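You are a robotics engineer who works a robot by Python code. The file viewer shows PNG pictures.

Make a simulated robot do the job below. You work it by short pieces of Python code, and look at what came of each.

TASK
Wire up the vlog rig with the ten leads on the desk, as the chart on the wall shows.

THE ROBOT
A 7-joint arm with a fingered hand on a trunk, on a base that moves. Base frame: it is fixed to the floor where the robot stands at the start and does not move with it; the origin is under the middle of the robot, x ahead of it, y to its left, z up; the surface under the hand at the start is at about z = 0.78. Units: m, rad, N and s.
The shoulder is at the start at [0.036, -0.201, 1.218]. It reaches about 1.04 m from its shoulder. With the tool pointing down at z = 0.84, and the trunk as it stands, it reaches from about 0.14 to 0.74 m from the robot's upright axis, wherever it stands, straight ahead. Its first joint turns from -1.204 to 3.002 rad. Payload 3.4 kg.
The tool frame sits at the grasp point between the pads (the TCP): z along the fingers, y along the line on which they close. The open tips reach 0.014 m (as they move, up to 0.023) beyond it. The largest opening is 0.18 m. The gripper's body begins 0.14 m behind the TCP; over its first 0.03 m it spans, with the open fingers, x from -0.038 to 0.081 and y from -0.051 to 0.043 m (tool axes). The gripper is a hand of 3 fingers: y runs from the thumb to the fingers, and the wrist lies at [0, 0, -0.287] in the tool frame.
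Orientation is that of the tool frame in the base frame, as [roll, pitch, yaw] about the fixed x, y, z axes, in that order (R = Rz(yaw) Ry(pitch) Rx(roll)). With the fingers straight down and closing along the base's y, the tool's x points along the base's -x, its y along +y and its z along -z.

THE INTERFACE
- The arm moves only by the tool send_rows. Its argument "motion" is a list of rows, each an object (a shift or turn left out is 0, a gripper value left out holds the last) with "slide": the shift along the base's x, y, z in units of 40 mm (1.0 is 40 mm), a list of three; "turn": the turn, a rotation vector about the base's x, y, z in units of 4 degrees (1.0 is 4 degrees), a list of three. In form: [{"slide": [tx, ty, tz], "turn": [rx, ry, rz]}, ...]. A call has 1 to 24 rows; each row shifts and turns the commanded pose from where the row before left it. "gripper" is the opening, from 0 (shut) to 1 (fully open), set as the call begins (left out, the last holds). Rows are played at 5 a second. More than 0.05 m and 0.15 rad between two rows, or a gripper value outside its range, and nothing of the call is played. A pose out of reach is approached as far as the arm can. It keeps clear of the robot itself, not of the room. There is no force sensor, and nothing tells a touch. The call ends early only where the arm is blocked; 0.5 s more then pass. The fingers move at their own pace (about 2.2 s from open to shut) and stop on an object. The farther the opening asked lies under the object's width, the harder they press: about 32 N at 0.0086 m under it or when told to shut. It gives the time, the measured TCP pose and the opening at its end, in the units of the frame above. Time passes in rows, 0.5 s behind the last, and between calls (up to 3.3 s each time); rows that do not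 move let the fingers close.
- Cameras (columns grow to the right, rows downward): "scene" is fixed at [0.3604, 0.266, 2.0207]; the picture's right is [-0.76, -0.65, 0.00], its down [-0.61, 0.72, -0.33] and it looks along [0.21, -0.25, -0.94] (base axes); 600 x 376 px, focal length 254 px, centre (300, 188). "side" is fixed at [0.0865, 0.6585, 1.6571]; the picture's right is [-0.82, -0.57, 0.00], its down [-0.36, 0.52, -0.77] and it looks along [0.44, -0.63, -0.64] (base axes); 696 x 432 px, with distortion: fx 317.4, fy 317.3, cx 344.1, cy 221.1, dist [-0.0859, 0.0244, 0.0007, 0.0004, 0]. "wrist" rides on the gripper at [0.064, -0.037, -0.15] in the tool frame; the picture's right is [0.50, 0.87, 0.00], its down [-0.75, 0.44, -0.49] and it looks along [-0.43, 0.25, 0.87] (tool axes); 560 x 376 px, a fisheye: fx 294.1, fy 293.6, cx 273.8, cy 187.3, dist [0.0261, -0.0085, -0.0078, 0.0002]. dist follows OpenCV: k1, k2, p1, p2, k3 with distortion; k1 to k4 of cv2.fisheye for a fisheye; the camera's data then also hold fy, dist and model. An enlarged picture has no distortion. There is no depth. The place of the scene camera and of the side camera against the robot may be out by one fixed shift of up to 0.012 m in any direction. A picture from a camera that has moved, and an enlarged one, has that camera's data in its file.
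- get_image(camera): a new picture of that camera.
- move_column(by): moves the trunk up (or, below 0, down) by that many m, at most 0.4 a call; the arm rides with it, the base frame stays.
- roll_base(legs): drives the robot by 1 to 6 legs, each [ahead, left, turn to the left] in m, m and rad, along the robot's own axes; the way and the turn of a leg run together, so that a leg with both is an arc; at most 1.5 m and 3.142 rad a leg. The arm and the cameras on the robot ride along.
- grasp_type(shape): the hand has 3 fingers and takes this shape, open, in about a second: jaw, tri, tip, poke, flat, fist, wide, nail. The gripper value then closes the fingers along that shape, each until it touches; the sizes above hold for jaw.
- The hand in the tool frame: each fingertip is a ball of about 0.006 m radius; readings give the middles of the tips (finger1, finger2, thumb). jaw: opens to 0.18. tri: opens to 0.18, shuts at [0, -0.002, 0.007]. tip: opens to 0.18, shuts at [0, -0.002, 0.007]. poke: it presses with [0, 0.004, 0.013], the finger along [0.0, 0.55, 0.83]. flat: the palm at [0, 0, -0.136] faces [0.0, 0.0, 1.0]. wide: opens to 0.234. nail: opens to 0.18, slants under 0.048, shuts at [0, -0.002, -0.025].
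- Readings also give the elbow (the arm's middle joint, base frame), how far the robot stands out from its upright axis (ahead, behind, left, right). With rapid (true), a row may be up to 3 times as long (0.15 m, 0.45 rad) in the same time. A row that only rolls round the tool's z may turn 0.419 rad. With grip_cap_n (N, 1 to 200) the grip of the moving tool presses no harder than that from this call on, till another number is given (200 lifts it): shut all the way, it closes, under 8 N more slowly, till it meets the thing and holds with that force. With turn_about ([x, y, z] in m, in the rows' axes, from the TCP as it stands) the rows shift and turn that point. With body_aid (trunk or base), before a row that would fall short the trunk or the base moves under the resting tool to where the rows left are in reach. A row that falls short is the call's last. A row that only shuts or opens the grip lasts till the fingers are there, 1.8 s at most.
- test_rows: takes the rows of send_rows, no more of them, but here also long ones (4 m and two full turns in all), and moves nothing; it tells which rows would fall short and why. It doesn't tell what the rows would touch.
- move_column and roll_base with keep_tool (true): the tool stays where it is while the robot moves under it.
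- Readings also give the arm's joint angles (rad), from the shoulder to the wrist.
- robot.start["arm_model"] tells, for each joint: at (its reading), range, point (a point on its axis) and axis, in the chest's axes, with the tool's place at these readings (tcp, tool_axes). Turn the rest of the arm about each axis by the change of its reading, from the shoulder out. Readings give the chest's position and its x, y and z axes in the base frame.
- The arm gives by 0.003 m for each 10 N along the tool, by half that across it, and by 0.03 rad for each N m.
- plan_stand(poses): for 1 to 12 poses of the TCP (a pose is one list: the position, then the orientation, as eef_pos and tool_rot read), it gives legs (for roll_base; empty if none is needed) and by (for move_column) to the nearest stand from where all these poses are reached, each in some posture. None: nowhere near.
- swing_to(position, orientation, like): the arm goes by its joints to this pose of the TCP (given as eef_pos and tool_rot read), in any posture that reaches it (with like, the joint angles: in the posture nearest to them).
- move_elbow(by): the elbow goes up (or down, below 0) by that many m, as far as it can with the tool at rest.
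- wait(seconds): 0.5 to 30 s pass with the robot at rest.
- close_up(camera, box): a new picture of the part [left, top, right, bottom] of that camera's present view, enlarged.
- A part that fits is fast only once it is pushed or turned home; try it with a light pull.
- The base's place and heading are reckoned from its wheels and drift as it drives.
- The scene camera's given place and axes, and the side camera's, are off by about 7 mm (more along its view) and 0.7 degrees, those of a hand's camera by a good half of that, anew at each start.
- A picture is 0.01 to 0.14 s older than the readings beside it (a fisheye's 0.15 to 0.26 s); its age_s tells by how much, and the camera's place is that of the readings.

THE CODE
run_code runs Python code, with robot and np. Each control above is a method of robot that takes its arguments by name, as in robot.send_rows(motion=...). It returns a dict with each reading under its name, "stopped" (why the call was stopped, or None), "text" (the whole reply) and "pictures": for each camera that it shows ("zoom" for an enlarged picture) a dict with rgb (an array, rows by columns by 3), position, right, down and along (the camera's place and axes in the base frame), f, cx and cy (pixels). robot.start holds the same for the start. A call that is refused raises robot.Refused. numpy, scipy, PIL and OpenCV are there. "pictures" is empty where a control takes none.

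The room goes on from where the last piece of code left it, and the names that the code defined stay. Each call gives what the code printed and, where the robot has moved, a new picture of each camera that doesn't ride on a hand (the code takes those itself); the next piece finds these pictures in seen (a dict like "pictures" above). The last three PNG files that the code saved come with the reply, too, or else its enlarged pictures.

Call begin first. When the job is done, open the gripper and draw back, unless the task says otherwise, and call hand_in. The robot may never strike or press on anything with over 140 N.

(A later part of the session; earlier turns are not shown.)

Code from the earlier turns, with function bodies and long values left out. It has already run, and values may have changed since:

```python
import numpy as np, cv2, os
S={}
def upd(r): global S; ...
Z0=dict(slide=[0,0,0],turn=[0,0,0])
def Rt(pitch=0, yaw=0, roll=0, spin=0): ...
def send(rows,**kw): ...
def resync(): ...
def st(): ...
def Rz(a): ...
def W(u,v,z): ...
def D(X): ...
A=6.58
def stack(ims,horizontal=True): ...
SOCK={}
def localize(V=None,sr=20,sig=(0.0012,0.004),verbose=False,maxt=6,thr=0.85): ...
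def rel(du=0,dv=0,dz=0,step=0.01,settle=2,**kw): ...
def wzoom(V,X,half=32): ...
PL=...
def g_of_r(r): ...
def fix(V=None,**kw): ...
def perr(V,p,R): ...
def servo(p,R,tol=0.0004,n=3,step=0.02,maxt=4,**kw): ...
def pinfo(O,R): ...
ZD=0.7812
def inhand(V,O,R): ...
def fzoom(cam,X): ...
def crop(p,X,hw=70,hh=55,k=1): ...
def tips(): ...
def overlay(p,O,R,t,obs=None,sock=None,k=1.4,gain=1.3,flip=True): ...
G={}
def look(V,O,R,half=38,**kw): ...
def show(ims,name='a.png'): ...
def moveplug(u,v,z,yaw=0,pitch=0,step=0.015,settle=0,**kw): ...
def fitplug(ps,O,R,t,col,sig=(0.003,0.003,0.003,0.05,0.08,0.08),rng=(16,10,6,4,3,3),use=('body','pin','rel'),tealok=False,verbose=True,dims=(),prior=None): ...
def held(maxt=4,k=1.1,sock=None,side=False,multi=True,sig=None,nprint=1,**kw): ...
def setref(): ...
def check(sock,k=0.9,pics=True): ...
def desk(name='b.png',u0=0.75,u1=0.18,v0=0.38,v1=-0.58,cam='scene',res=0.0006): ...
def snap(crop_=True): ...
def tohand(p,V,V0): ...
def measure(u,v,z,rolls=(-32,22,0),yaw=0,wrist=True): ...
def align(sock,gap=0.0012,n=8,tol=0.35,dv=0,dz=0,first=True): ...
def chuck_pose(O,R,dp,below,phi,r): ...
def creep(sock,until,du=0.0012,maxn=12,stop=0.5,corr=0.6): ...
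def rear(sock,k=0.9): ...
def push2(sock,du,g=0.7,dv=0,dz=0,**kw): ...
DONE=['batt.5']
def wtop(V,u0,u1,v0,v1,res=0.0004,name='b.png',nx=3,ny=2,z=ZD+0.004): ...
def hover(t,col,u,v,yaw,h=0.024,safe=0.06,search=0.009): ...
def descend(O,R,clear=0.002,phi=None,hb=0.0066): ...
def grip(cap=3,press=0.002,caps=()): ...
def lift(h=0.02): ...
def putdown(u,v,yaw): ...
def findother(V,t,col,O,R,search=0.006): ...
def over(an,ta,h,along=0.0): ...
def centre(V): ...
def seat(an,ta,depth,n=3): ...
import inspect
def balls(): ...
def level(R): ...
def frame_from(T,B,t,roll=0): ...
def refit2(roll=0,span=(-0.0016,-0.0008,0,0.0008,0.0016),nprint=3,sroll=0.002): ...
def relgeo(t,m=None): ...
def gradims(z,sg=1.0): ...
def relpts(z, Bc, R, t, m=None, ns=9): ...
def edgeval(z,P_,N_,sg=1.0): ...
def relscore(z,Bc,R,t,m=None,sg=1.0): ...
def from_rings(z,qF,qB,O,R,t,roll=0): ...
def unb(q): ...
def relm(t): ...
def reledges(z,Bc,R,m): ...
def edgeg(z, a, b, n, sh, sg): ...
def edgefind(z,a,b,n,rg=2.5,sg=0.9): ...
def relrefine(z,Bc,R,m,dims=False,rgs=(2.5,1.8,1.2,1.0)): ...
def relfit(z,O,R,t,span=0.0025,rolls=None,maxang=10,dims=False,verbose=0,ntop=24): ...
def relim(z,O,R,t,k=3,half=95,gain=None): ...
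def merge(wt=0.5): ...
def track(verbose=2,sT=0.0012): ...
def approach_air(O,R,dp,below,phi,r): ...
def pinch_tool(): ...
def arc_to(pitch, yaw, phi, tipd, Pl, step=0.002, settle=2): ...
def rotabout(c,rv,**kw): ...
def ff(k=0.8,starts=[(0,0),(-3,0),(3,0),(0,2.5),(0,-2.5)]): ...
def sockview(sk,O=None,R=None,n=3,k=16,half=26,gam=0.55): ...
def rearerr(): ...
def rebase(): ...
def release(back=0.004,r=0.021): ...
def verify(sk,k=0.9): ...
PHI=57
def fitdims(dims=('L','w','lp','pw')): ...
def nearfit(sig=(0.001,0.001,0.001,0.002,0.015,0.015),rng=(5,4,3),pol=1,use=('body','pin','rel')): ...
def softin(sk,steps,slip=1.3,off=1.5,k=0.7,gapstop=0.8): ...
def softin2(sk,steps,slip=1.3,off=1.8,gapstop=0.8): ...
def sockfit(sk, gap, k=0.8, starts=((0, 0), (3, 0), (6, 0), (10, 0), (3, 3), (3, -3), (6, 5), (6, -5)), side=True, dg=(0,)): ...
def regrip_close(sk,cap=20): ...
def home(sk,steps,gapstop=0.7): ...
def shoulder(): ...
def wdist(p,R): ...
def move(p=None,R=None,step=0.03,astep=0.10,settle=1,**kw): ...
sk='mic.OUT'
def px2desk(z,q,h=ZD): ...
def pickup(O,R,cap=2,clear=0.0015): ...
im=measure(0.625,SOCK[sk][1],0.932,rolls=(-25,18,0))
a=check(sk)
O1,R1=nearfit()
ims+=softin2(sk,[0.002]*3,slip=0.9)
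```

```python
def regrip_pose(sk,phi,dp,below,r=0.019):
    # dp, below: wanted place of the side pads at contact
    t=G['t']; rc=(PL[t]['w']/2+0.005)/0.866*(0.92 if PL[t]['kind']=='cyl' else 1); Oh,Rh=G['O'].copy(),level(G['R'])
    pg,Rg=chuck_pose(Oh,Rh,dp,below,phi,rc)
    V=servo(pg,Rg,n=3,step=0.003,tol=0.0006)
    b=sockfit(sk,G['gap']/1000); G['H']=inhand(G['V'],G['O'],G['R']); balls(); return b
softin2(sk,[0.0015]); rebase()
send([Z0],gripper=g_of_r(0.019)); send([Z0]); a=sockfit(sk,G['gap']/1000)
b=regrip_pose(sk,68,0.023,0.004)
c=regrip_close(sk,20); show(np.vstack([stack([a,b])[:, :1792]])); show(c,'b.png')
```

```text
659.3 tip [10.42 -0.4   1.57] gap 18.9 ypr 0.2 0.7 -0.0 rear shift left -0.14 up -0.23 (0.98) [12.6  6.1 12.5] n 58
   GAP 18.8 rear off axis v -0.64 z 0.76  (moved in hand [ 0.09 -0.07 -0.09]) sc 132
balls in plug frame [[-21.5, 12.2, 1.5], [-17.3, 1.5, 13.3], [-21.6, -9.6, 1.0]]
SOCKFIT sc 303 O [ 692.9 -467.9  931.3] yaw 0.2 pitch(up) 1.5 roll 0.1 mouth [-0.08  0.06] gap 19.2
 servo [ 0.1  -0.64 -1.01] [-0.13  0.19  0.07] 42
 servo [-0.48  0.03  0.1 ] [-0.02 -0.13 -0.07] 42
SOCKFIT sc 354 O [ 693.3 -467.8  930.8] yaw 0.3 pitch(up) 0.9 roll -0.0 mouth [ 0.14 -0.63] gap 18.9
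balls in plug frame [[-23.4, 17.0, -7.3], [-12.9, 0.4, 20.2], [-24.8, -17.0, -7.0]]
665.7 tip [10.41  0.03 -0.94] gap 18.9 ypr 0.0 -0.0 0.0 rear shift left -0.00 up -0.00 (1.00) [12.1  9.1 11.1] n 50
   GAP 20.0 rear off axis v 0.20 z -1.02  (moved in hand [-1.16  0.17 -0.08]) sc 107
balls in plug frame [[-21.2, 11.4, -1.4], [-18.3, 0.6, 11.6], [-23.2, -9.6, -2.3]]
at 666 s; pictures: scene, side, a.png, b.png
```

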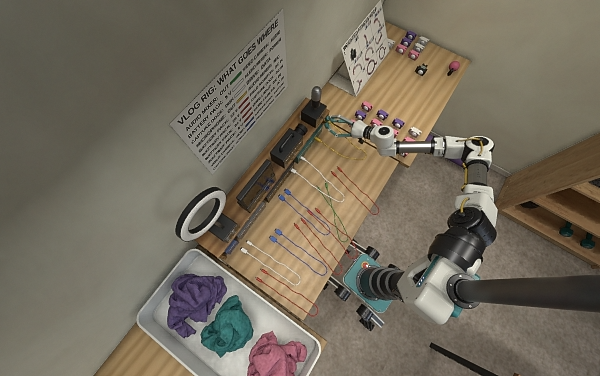

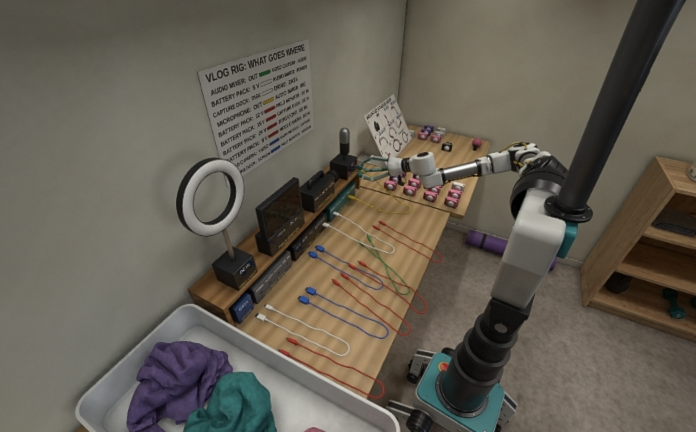

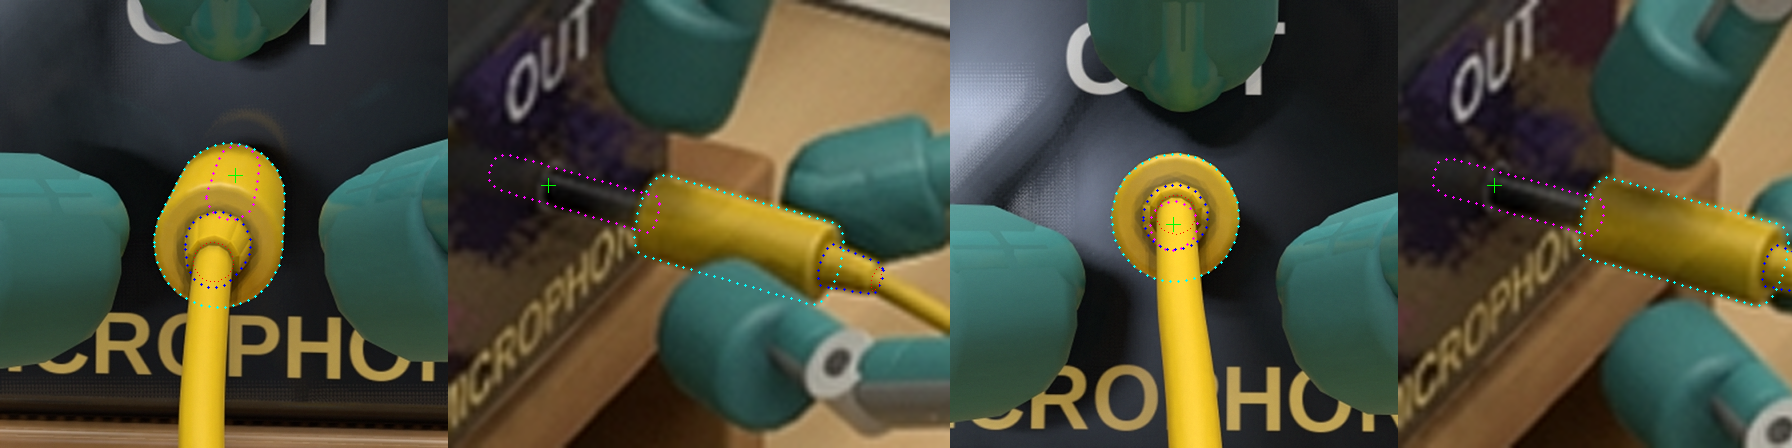

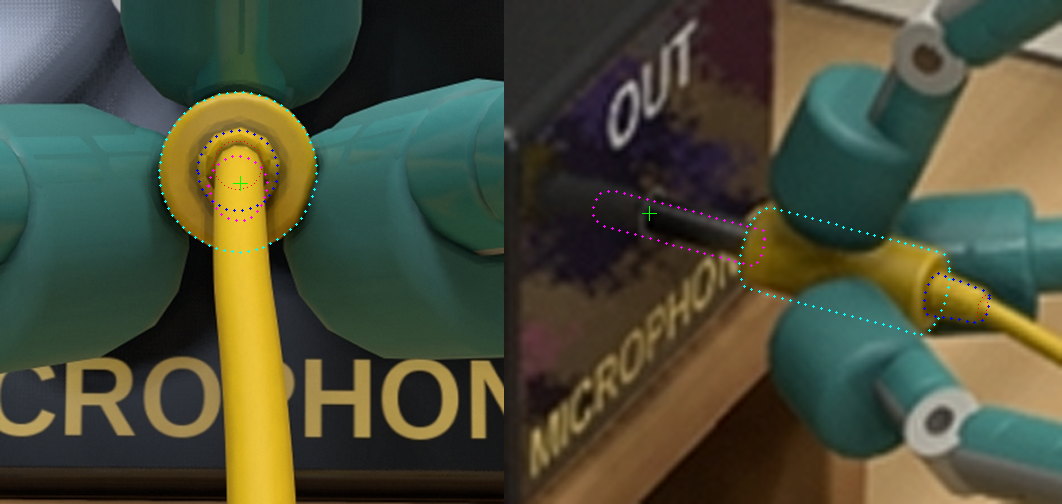

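```python
def home(sk,steps,gapstop=0.7,zmax=1.8):
    ims=[]
    for du in steps:
        ims.append(push2(sk,du)); rebase(); b=((np.array(S['fingertips'])-G['H'][0])@G['H'][1]*1000)
        if G['gap']<gapstop or np.abs(G['re'][1:]).max()>2.2 or (b[0,2]+b[2,2])/2>zmax or b[1,0]>-8.5: break
    return ims
ims=home(sk,[0.003]*6+[0.002]*4,zmax=0.5); show(np.vstack(ims[-2:]))
```

```text
667.0 tip [11.05  0.03  0.7 ] gap 18.3 ypr -0.0 -0.0 -0.0 rear shift left -0.38 up 0.06 (0.91) [11.9  6.7 11.1] n 50
   GAP 18.7 rear off axis v -0.27 z 0.61  (moved in hand [-0.43 -0.32 -0.14]) sc 164
balls in plug frame [[-22.5, 10.9, -1.9], [-18.1, 1.4, 9.2], [-22.8, -9.3, -2.2]]
668.3 tip [13.34 -0.01 -0.02] gap 16.0 ypr -0.1 -0.1 -0.0 rear shift left -0.41 up -0.27 (0.97) [11.9  6.7 11.1] n 49
   GAP 15.7 rear off axis v -0.03 z -0.19  (moved in hand [ 0.23 -0.1  -0.23]) sc 158
balls in plug frame [[-22.7, 11.0, -1.6], [-18.4, 1.5, 9.5], [-23.0, -9.2, -2.0]]
669.6 tip [15.76  0.22 -0.32] gap 13.5 ypr -0.1 -0.0 -0.0 rear shift left -0.53 up -0.72 (0.98) [11.9  6.7 11.1] n 49
   GAP 13.7 rear off axis v 0.16 z -0.71  (moved in hand [-0.18 -0.16 -0.41]) sc 144
balls in plug frame [[-22.6, 11.2, -1.2], [-18.2, 1.6, 9.9], [-22.9, -9.0, -1.6]]
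671.5 tip [18.21  0.16 -0.07] gap 11.1 ypr -0.1 -0.1 -0.0 rear shift left -1.08 up -0.61 (0.95) [11.3  6.7 11.7] n 48
   GAP 11.5 rear off axis v -0.21 z 0.01  (moved in hand [-0.45 -0.44  0.02]) sc 131
balls in plug frame [[-22.4, 10.4, -2.1], [-17.7, 2.1, 9.9], [-22.5, -9.4, -1.2]]
673.4 tip [18.76 -0.27  0.23] gap 10.5 ypr -0.0 -0.1 -0.0 rear shift left -1.32 up -0.41 (0.91) [11.3  7.8 11.7] n 50
   GAP 10.9 rear off axis v -0.45 z 0.47  (moved in hand [-0.38 -0.2   0.12]) sc 117
balls in plug frame [[-22.1, 10.6, -2.2], [-16.7, -0.2, 10.6], [-22.1, -9.2, -1.3]]
675.3 tip [21.59 -0.25 -0.09] gap 7.7 ypr -0.0 -0.1 0.0 rear shift left -1.26 up -0.45 (0.96) [11.3  8.7 11.7] n 48
   GAP 7.6 rear off axis v -0.25 z 0.02  (moved in hand [0.12 0.   0.03]) sc 119
balls in plug frame [[-22.2, 10.6, -2.3], [-16.9, 0.5, 11.6], [-22.2, -9.2, -1.4]]
677.0 tip [23.64 -0.26 -0.19] gap 5.7 ypr -0.0 -0.1 0.0 rear shift left -1.20 up -0.33 (0.92) [11.3  7.  11.7] n 47
   GAP 5.5 rear off axis v -0.24 z -0.04  (moved in hand [ 0.13 -0.03  0.1 ]) sc 150
balls in plug frame [[-22.3, 10.6, -2.4], [-17.0, -0.0, 9.7], [-22.3, -9.2, -1.5]]
678.7 tip [26.53 -0.19 -0.08] gap 2.8 ypr -0.1 -0.0 -0.0 rear shift left -1.27 up -0.29 (0.95) [11.3  8.3 11.7] n 46
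   GAP 2.7 rear off axis v -0.12 z 0.02  (moved in hand [0.08 0.   0.05]) sc 156
balls in plug frame [[-22.4, 10.6, -2.4], [-16.5, 1.9, 10.8], [-22.4, -9.2, -1.5]]
680.4 tip [29.41 -0.08 -0.25] gap -0.1 ypr -0.1 0.0 -0.1 rear shift left -1.29 up -0.40 (0.97) [11.3  8.3 11.7] n 46
   GAP -0.1 rear off axis v -0.05 z -0.32  (moved in hand [ 0.01 -0.04 -0.04]) sc 130
balls in plug frame [[-22.4, 10.7, -2.4], [-16.5, 1.9, 10.9], [-22.4, -9.2, -1.5]]
at 680 s; pictures: scene, side, a.png
```

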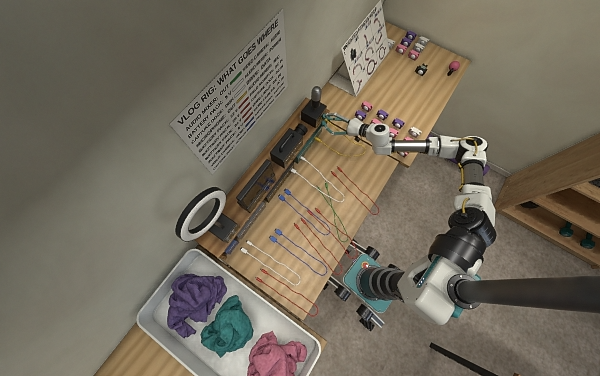

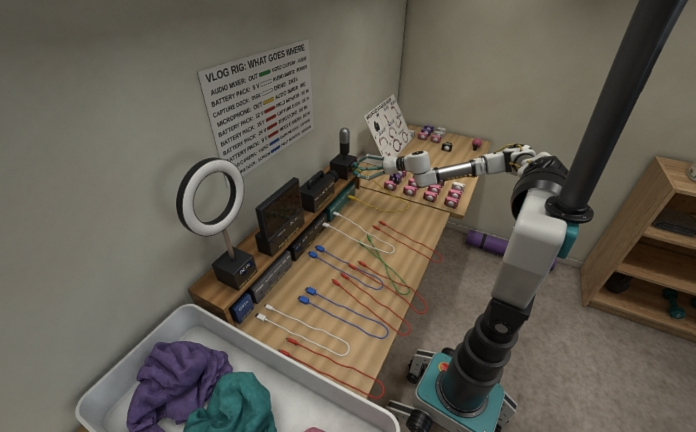

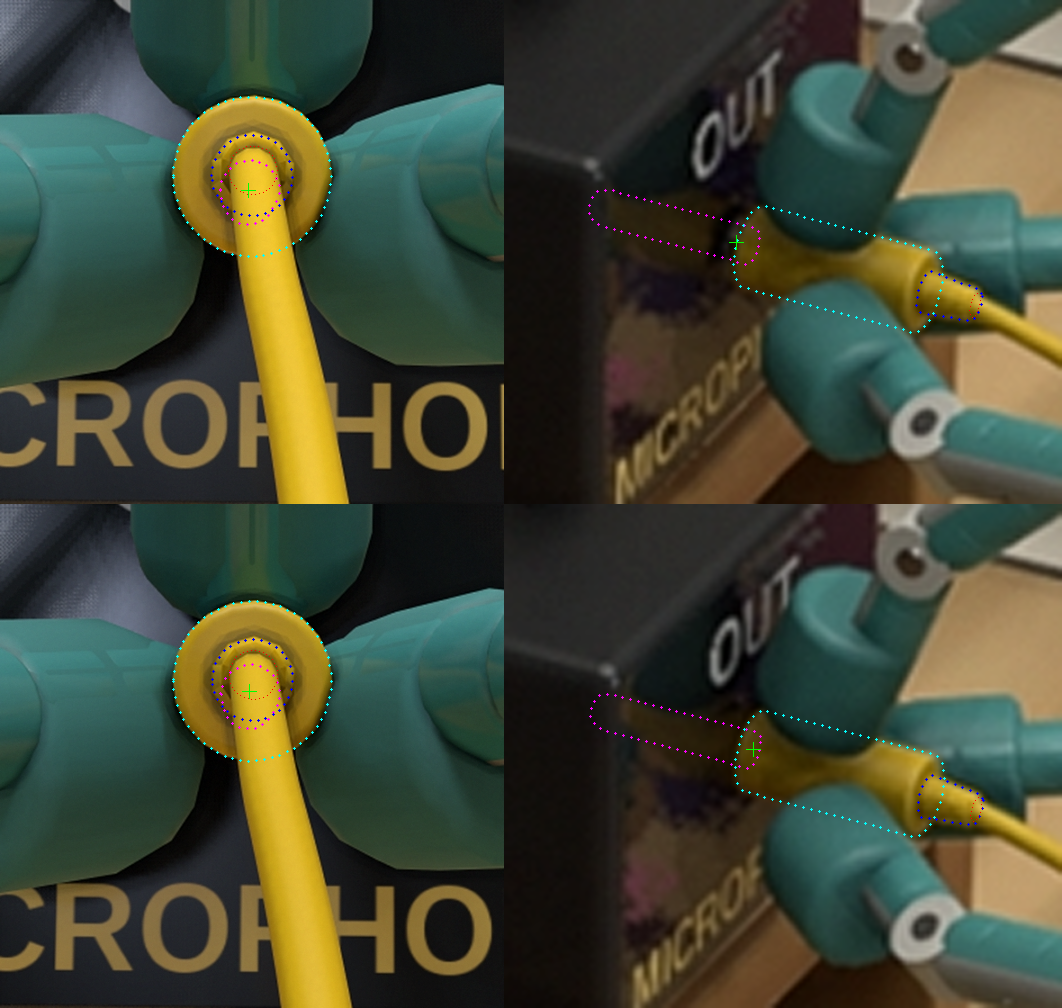

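```python
push2(sk,0.002); rebase(); release(); show(verify(sk)); DONE.append(sk)
rel(du=-0.05,dz=0.03); move(W(0.60,-0.50,1.0),Rt(55,A,0,30)); st()
desk('b.png',0.75,0.2,0.1,-0.56,cam='side',res=0.0005)
```

```text
682.1 tip [29.75  0.12 -0.09] gap -0.4 ypr -0.1 -0.1 -0.1 rear shift left -1.48 up -0.35 (0.96) [11.3  8.3 11.7] n 45
   GAP -0.3 rear off axis v 0.09 z -0.03  (moved in hand [-0.11 -0.16  0.01]) sc 100
balls in plug frame [[-22.3, 10.8, -2.4], [-16.4, 2.1, 10.8], [-22.3, -9.0, -1.5]]
VERIFY sc 301 O [ 712.1 -467.9  931.9] yaw -0.7 pitch(up) 0.6 roll 0.0 gap 0.1 [(296, np.float64(0.0)), (295, np.float64(0.1))]
t 690.7 p [0.6511, -0.4288, 1.0052] w 0.0296 q [0.815, 1.536, -0.998, 2.136, 0.686, -0.618, -0.12] elb [0.0763, -0.5868, 1.1958] err [-2.24 -0.85  5.2 ] [-0.03 -0.    0.05]
at 691 s; pictures: scene, side, a.png, b.png
```

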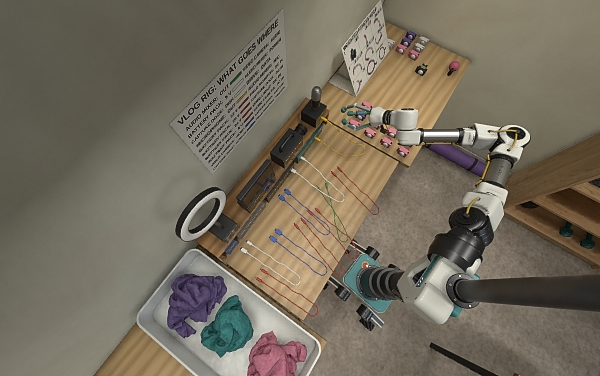

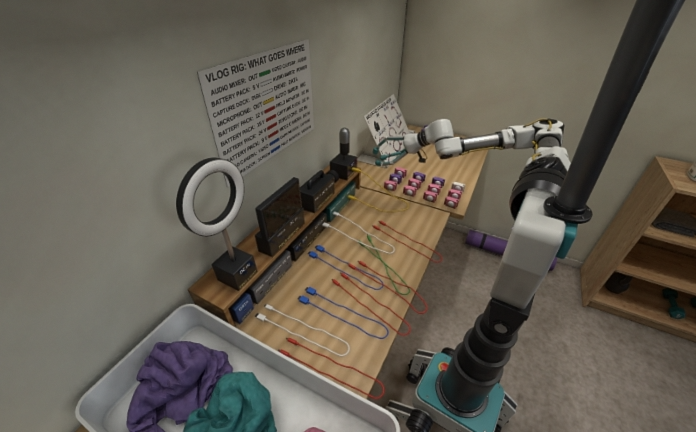

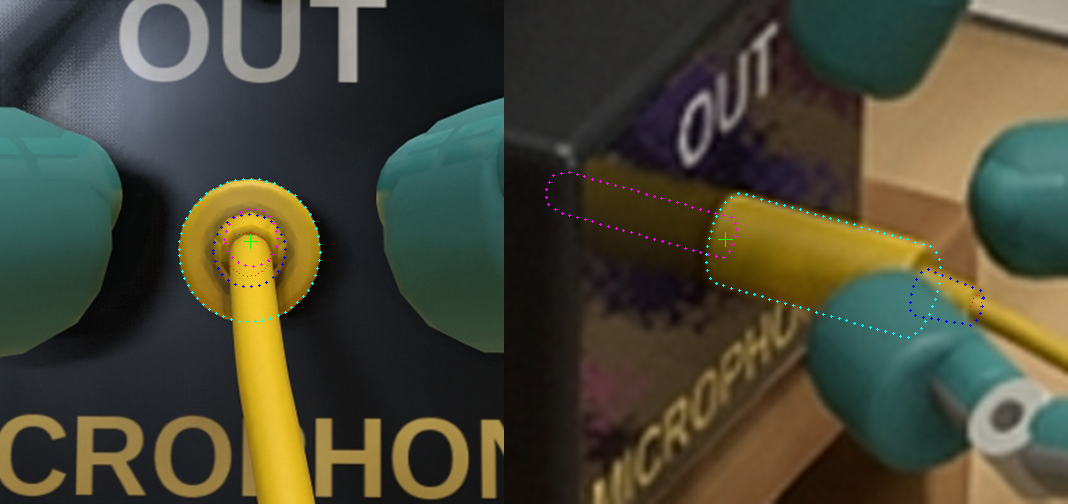

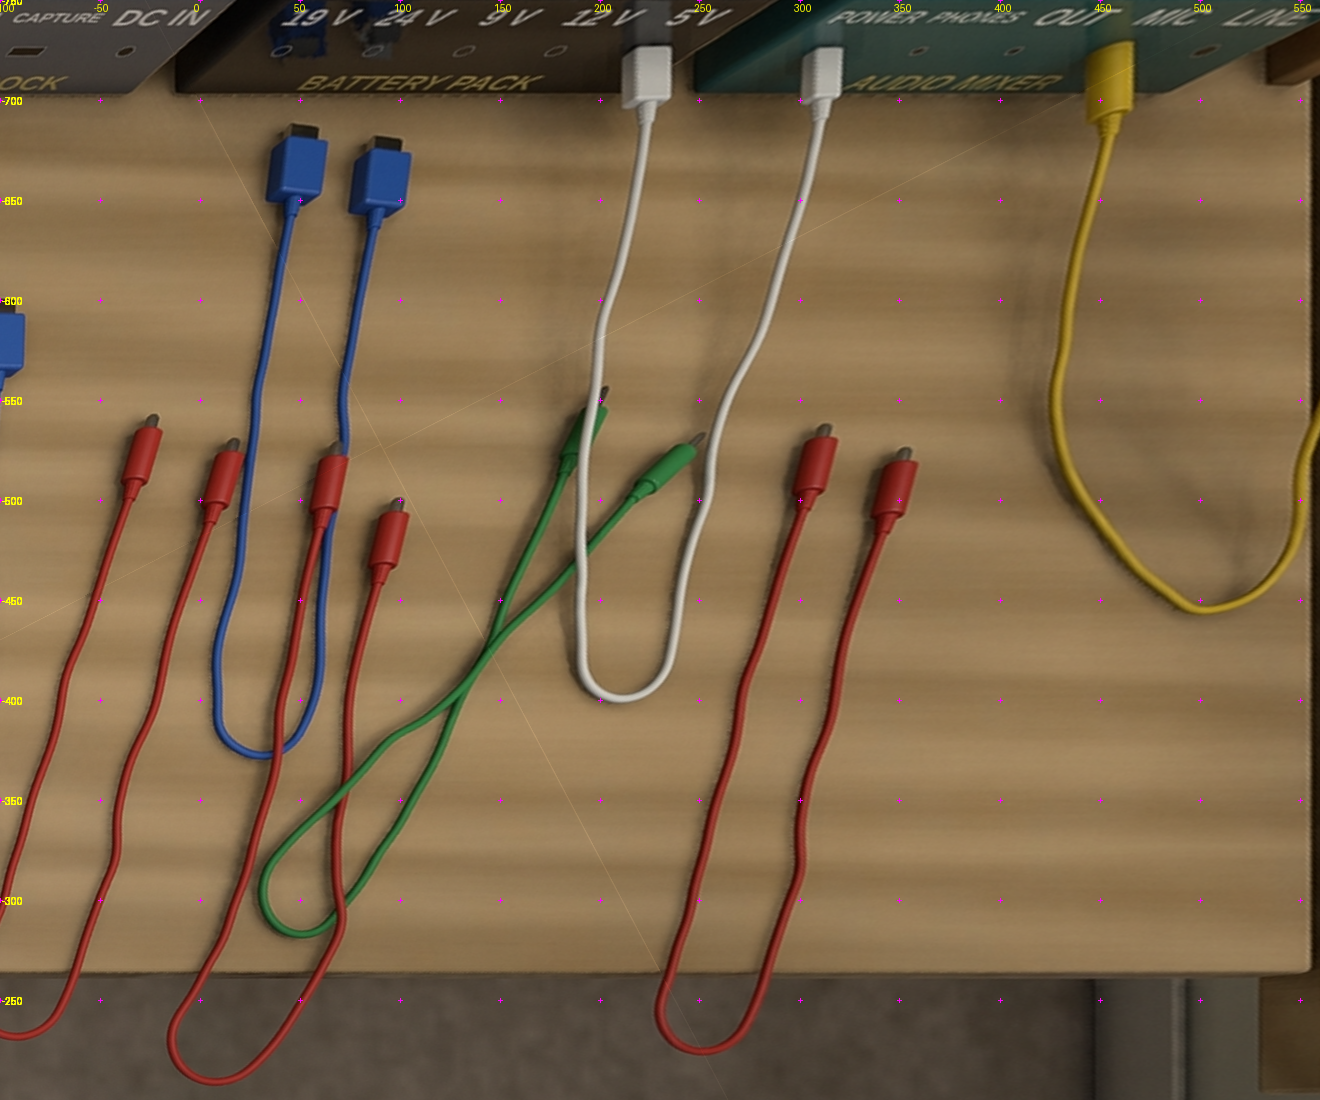

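```python
r=upd(robot.move_column(by=0.06,keep_tool=True)); print(r['stopped']); resync(); st(); print(D(shoulder()))
sk='batt.12'
move(W(0.56,-0.30,0.93),Rt(PHI,A,0,30),settle=0)
O,R,im=hover('dc','red',0.492,-0.096,-10,safe=0.05); st(); show(im)
```

```text
None
t 692.2 p [0.6518, -0.4287, 1.003] w 0.0296 q [0.754, 1.473, -1.108, 2.044, 0.485, -0.531, 0.002] elb [0.0805, -0.5797, 1.2389] err [0. 0. 0.] [0. 0. 0.]
[ 0.0012 -0.2043  1.2741]
LOW ELBOW [0.1518, -0.36, 0.9468]
LOW ELBOW [0.1435, -0.3626, 0.9448]
 coarse [489.8 -95.  -13.5] -0.87
 fit 0body:117/118 0rel:31/36 sd [0.54 0.1  0.15 0.01 0.18 0.11]
O [487.7 -94.8 788.1] yaw -13.6 pitch(up) 0.2 roll 0.0
t 699.7 p [0.4777, -0.0361, 0.8238] w 0.0251 q [0.342, 0.52, -1.419, 2.068, -0.602, -1.522, 0.459] elb [0.1435, -0.3626, 0.9448] err [-0.7  -0.03 -1.44] [-0.02  0.08  0.01]
at 700 s; pictures: scene, side, a.png
```

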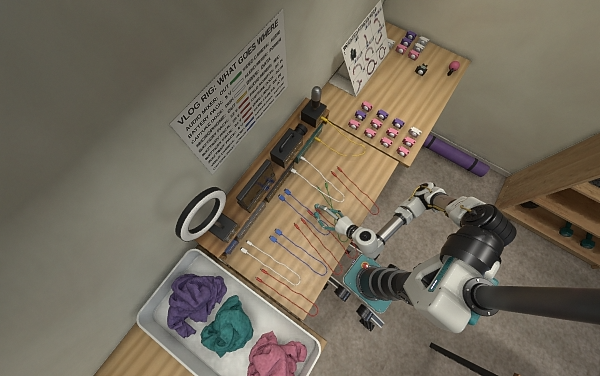

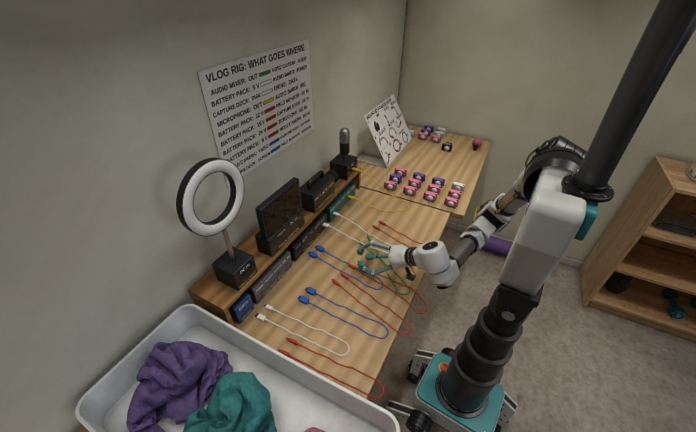

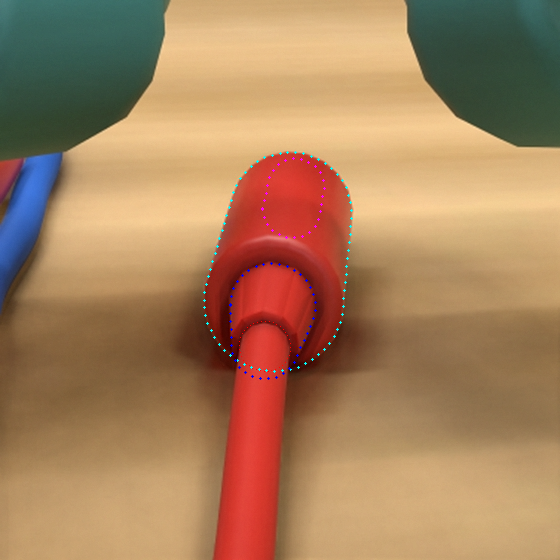

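```python
V=fix(maxt=5); print(V['n'])
def dimfit(t,col,O,R,V,dims=('L','w','lp','pw','r0','r1')):
    z=wzoom(V,O-R[:,0]*0.014,38); zs=crop(fzoom('side',O),O-R[:,0]*0.010,50,44)
    O1,R1,m=fitplug([z,zs],O,R,t,col,sig=(0.004,0.003,0.003,0.002,0.01,0.05),rng=(8,6,4,3,3),dims=dims); print(pinfo(O1,R1),'height',(O1[2]-ZD)*1000)
    keep=dict(PL[t]); PL[t].update(m); im=stack([overlay(z,O1,R1,t,k=1.0),overlay(zs,O1,R1,t,k=6.3,flip=False)]); PL[t].update(keep); return O1,R1,m,im
O1,R1,m,im=dimfit('dc','red',O,R,V); 
Oo,Ro,_=findother(V,'dc','red',W(0.520,-0.062,0.787),Rz(A-8)); O2,R2,m2,im2=dimfit('dc','red',Oo,Ro,V)
show(np.vstack([im,im2[:im.shape[0],:im.shape[1]]]))
```

```text
39
 fit 0body:110/110 0rel:39/41 1body:10/10 1pin:23/23 sd [0.4  0.09 0.12 0.01 0.31 0.12]
 dims {'L': 25.8, 'w': 11.81, 'lp': 8.96, 'pw': 5.32, 'r0': 3.62, 'r1': 2.63}
O [491.1 -95.5 786.9] yaw -13.8 pitch(up) 0.6 roll 0.0 height 5.740127200927092
 coarse [509.8 -63.6 -10.6] -0.61
 fit 0body:35/42 0rel:38/38 sd [0.93 0.14 0.32 0.01 0.63 0.34]
O [515.6 -64.9 787.3] yaw -10.8 pitch(up) -1.1 roll -0.0
 fit 0body:31/32 0rel:35/36 1body:86/86 1pin:10/19 sd [0.18 0.16 0.16 0.01 0.4  0.4 ]
 dims {'L': 26.38, 'w': 11.79, 'lp': 8.41, 'pw': 8.27, 'r0': 3.55, 'r1': 2.64}
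O [519.4 -65.7 786.6] yaw -12.8 pitch(up) -0.6 roll -0.0 height 5.350477898420913
at 700 s; pictures: a.png
```

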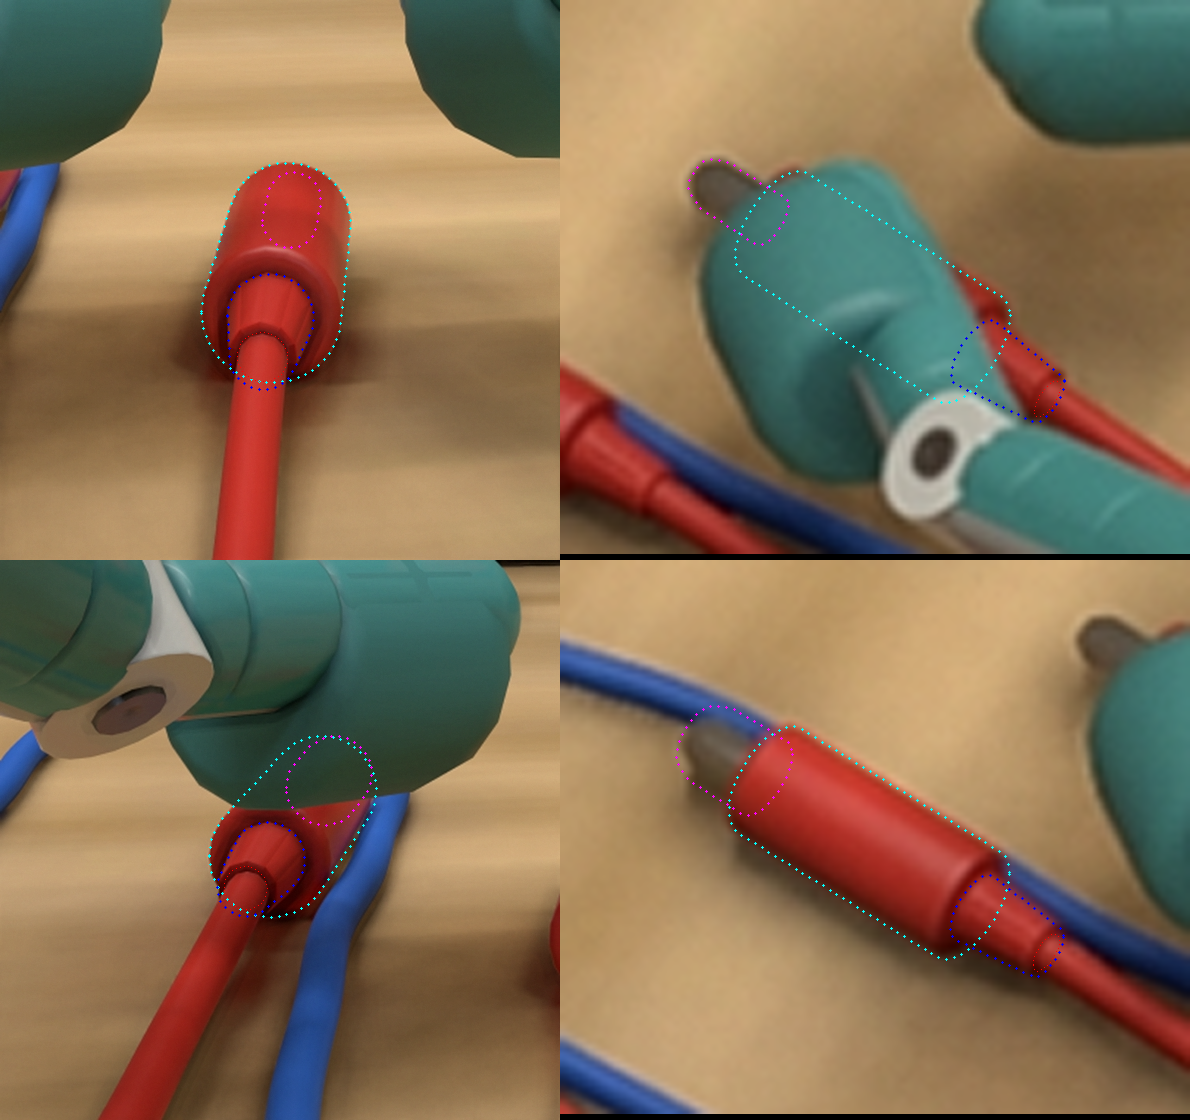

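```python
PL['dc'].update(L=0.0262,w=0.0118,h=0.0118,lp=0.009,pw=0.0054,ph=0.0054,r0=0.0036,r1=0.00263)
exec(inspect.getsource(move).replace("<0.97","<0.90"))
G['O'],G['R']=O1,level(R1)
show(pickup(O1,level(R1)))
```

```text
servo [ 1.13 -0.62 -0.5 ] [ 0.13 -0.11 -0.03] 43
 servo [ 0.73 -0.36 -0.52] [ 0.12 -0.06  0.  ] 43
 servo [0.04 1.45 0.8 ] [ 0.1  -0.07 -0.08] 36
 servo [-0.07 -0.44 -0.32] [ 0.15 -0.   -0.01] 34
 down (array([-0.12, -1.12,  0.1 ]), array([-0.52,  0.07,  0.  ])) [15.7 15.4 14.8]
 fit 0body:128/128 0rel:43/47 sd [0.43 0.11 0.06 0.01 0.14 0.09]
O [491.4 -95.8 786.9] yaw -13.4 pitch(up) 0.2 roll -0.0
 fit 0body:29/35 0rel:53/56 sd [0.59 0.16 0.11 0.01 0.23 0.15]
gripped O [491.4 -96.  786.7] yaw -12.8 pitch(up) 0.2 roll -0.0 [ 0.01 -0.39 -1.26] [12.2  5.7 11.9]
balls in plug frame [[-18.2, 11.6, 2.1], [-12.9, 0.2, 11.3], [-19.7, -10.0, 2.0]]
710.6 sides [12.6 11.9] top 3.1 z [7.2 5.8 6.2] 0.0093
710.6 sc 159 O [490.3 -96.5 798.1] yaw -13.0 pitch(up) 1.2 roll -0.0 [12.6  3.2 11.9] n 37
balls in plug frame [[-17.4, 11.9, 3.6], [-14.1, -0.4, 11.3], [-19.0, -9.9, 3.8]]
at 711 s; pictures: scene, side, a.png
```

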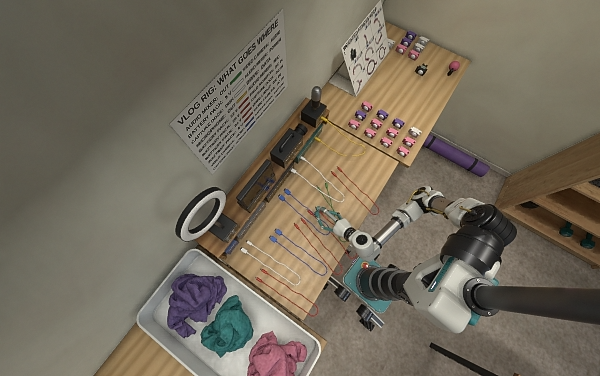

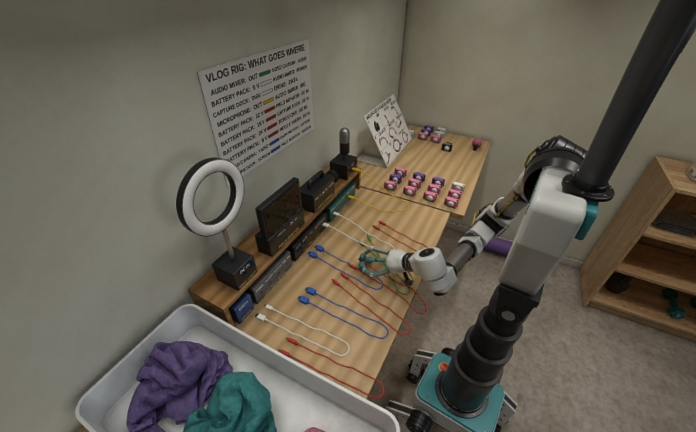

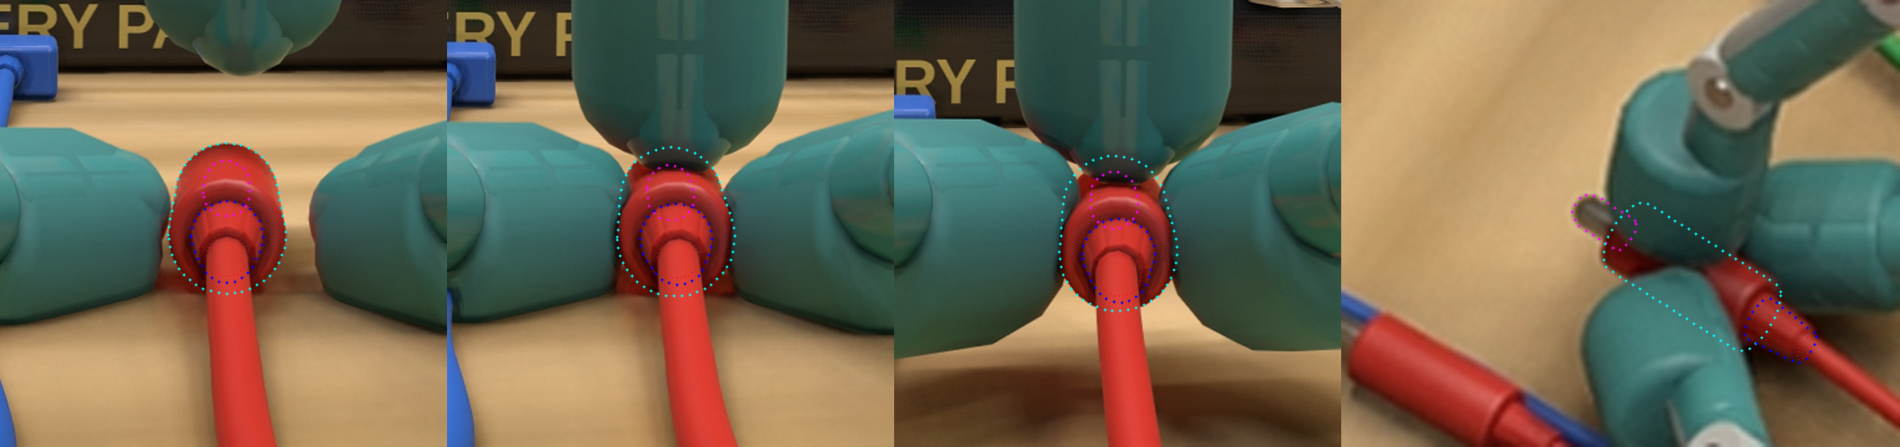

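```python
O,R,im=putdown(0.491,-0.096,-12)
a=descend(O,R,clear=0.0015); ims=[a]
send([Z0],gripper=g_of_r(0.0105),grip_cap_n=6)
for i in range(4):
    send([Z0]*2); print(S['t'],np.array(S['fingertips'])*1000@np.eye(3),S['width']) if False else None; ims.append(snap())
V=localize(maxt=4); O1,R1,z=look(V,G['O'],G['R'],sig=(0.0008,0.002,0.0004,0.02,0.01,0.06),rng=(12,8,5,3,3)); G['H']=inhand(V,O1,R1); balls(); print(perr(V,G['pg'],G['Rg'])[0])
show(ims)
```

```text
coarse [492.6 -95.  -11.8] -0.87
 fit 0body:118/119 0rel:42/44 sd [0.51 0.11 0.14 0.01 0.17 0.1 ]
O [493.2 -95.2 787.3] yaw -11.7 pitch(up) 0.4 roll -0.0
 servo [-0.33  0.35  2.32] [-0.08 -0.01  0.32] 46
 servo [ 0.26 -0.14  0.09] [-0.04 -0.04 -0.11] 44
 servo [0.43 0.38 0.53] [-0.02 -0.09 -0.23] 33
 down (array([0.  , 0.02, 0.  ]), array([ 0.08, -0.03,  0.27])) [15.4 16.2 14.5]
 fit 0body:129/129 0rel:53/54 sd [0.42 0.09 0.06 0.01 0.13 0.09]
O [492.7 -94.8 786.9] yaw -11.8 pitch(up) 0.2 roll 0.0
722.8 sides [12.9 11.2] top 7.2 z [6.9 5.5 7. ] 0.0096
723.9 sides [11.1  9.6] top 5.4 z [6.9 5.3 7.6] 0.0074
724.6 sides [11.4 11.2] top 8.0 z [7.8 7.4 8.2] 0.0082
725.1 sides [11.4 11.2] top 9.4 z [7.8 7.6 8.2] 0.0083
 fit 0body:61/64 0rel:45/52 sd [0.63 0.14 0.08 0.01 0.14 0.13]
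balls in plug frame [[-16.7, 10.6, 2.8], [-9.5, 0.2, 13.8], [-17.0, -9.8, 0.8]]
[ 0.19 -0.07 -1.03]
at 725 s; pictures: scene, side, a.png
```

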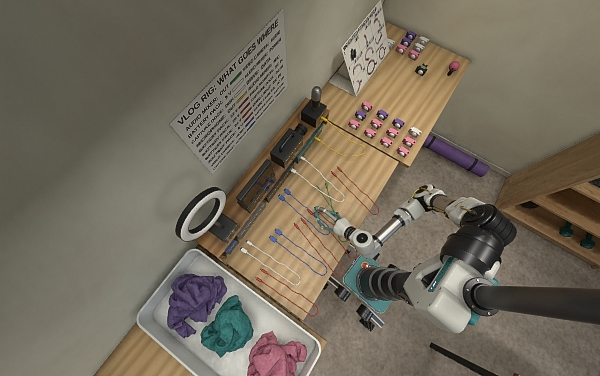

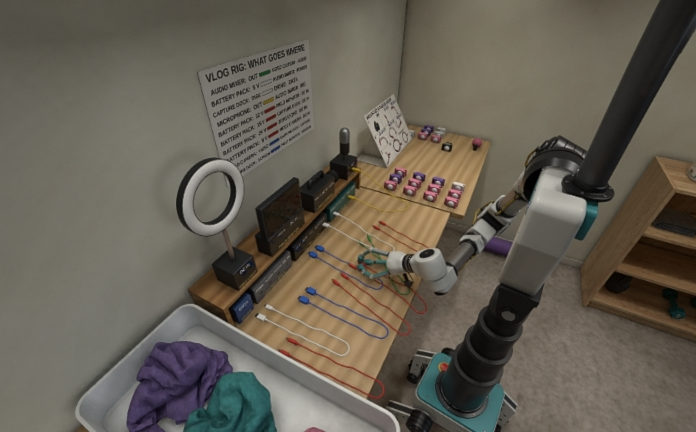

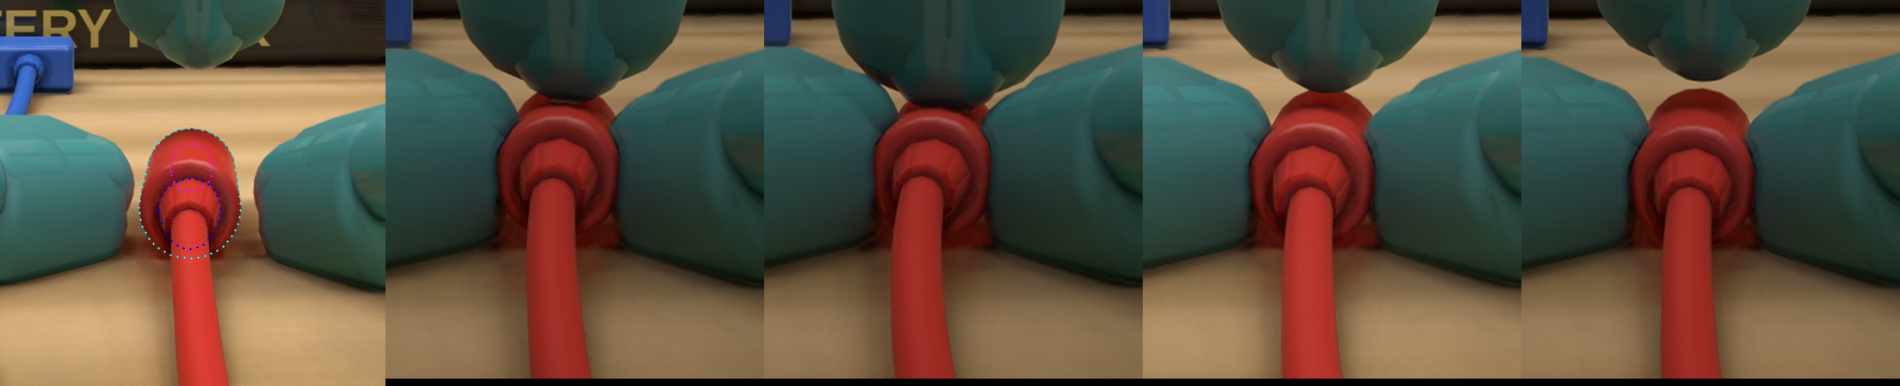

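```python
for i in range(10):
    send([Z0]); ft=np.array(S['fingertips']); print(S['t'],tips(),(ft[:,2]*1000).round(1),S['width'])
show(snap())
```

```text
725.4 [11.4  9.4 11.2] [7.8 7.6 8.2] 0.0083
725.7 [11.4  9.4 11.2] [7.8 7.6 8.2] 0.0083
726.0 [11.4  9.4 11.2] [7.8 7.6 8.2] 0.0083
726.3 [11.4  9.4 11.2] [7.8 7.6 8.2] 0.0083
726.6 [11.4  9.4 11.2] [7.8 7.6 8.2] 0.0083
726.9 [11.4  9.4 11.2] [7.8 7.6 8.2] 0.0083
727.2 [11.4  9.4 11.2] [7.8 7.6 8.2] 0.0083
727.5 [11.4  9.4 11.2] [7.8 7.6 8.2] 0.0083
727.8 [11.4  9.4 11.2] [7.8 7.6 8.2] 0.0083
728.1 [11.4  9.4 11.2] [7.8 7.6 8.2] 0.0083
728.1 sides [11.4 11.2] top 9.4 z [7.8 7.6 8.2] 0.0083
at 728 s; pictures: scene, side, a.png
```

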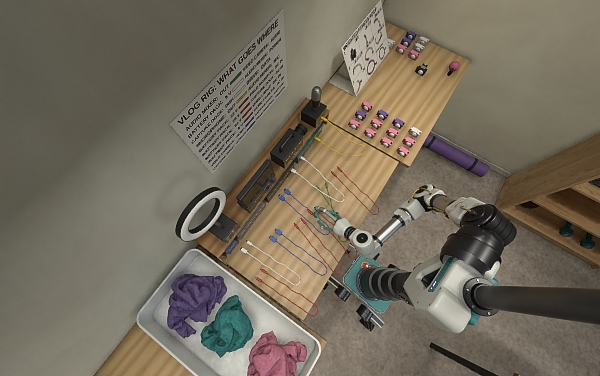

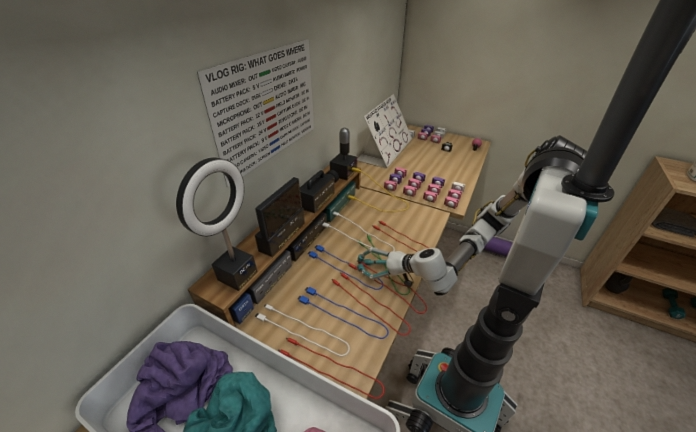

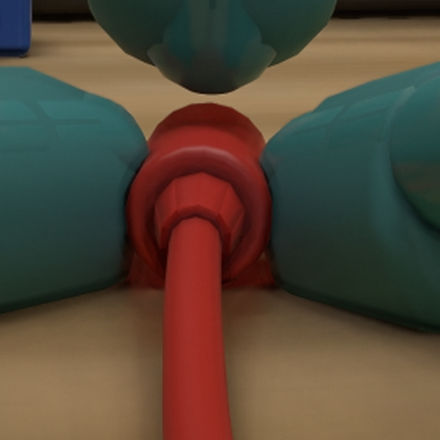

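```python
rel(dz=0.0025,step=0.001,settle=1); a=snap(); b=lift(0.012); send([Z0]*5); b2=snap(); c=held(side=True,k=0.8); balls(); show([a,b,b2]); show(c,'b.png')
```

```text
729.3 sides [12.3 11.2] top 9.4 z [7.4 7.6 8.2] 0.0083
730.3 sides [12.3 11.2] top 9.4 z [7.4 7.6 8.2] 0.0083
731.4 sides [12.3 11.2] top 9.4 z [7.4 7.6 8.2] 0.0083
731.4 sc 256 O [494.1 -94.8 800.9] yaw -12.1 pitch(up) 1.7 roll -0.0 [12.3  9.4 11.2] n 35
balls in plug frame [[-18.2, 11.4, 3.0], [-10.2, 0.1, 14.0], [-18.3, -9.8, 1.2]]
at 731 s; pictures: scene, side, a.png, b.png
```

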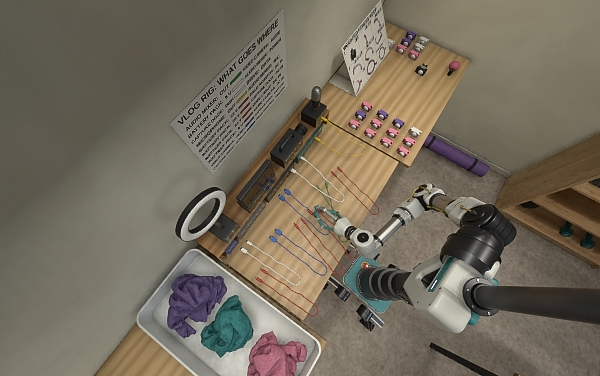

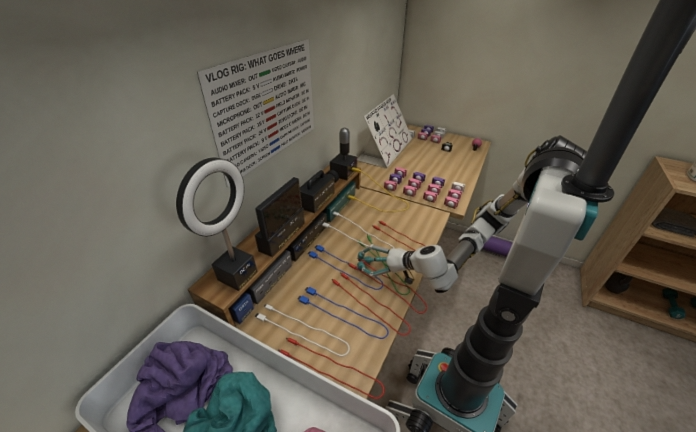

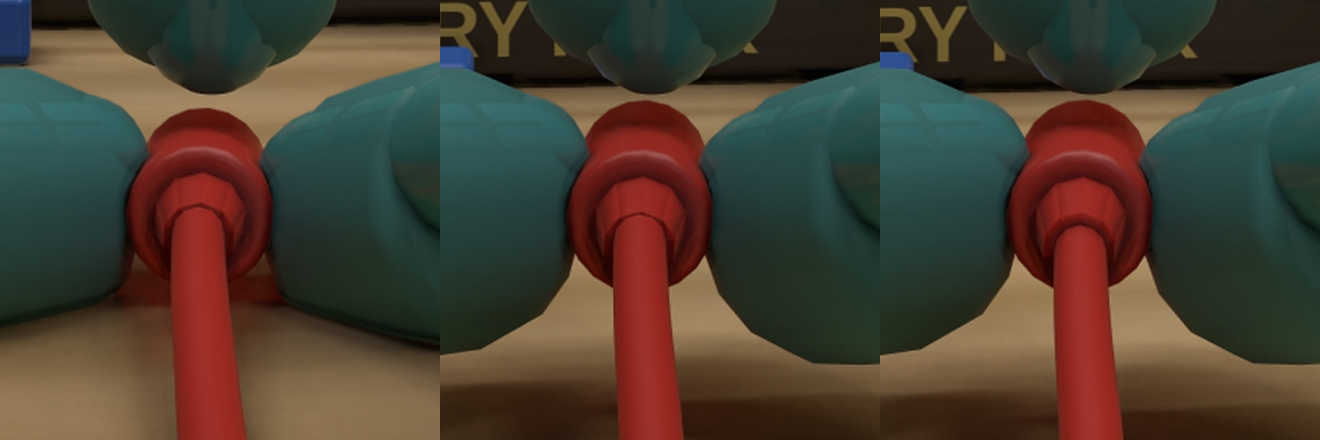

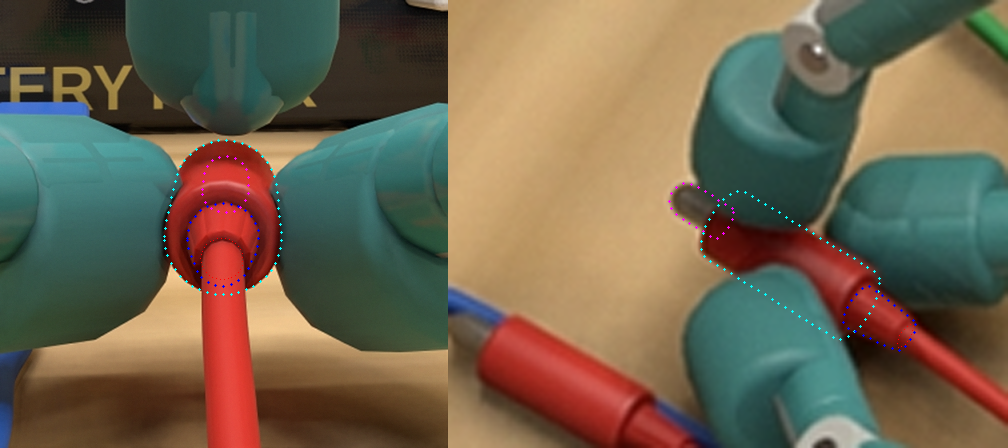

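```python
rel(dz=0.03,step=0.008,settle=0)
moveplug(0.56,-0.12,0.835,-6,step=0.012,settle=2); a=held(side=True,k=0.7); balls()
im=measure(0.645,SOCK[sk][1],0.83,rolls=(-25,18,0)); balls(); show(im); show(a,'b.png'); st()
```

```text
734.6 sc 178 O [ 559.1 -121.   836.4] yaw -7.5 pitch(up) 2.8 roll 0.2 [12.3  9.4 11.2] n 90
balls in plug frame [[-19.1, 11.4, 3.2], [-10.4, 0.3, 13.7], [-18.9, -9.8, 1.4]]
n [119, 84, 87]
 fit 0body:48/56 0rel:47/49 1body:25/25 1pin:25/25 2body:17/19 2pin:11/11 3body:22/22 3pin:19/19 sd [0.11 0.08 0.07 0.01 0.16 0.19]
sc 495 O [ 644.7 -147.3  830.1] yaw -1.3 pitch(up) 1.4 roll -0.2
sc 493 O [ 644.7 -147.3  830.1] yaw -1.3 pitch(up) 1.3 roll -0.2
sc 491 O [ 644.7 -147.3  830.1] yaw -1.3 pitch(up) 1.4 roll -0.2
[12.3  9.4 11.2]
balls in plug frame [[-19.0, 11.4, 3.8], [-9.7, 0.5, 14.2], [-18.3, -9.8, 2.0]]
t 743.3 p [0.6361, -0.0741, 0.8404] w 0.0083 q [0.628, 0.658, -1.292, 1.934, -0.11, -1.122, 0.246] elb [0.2193, -0.4117, 1.0178] err [ 0.35  0.66 -0.89] [ 0.05 -0.06  0.01]
at 743 s; pictures: scene, side, a.png, b.png
```

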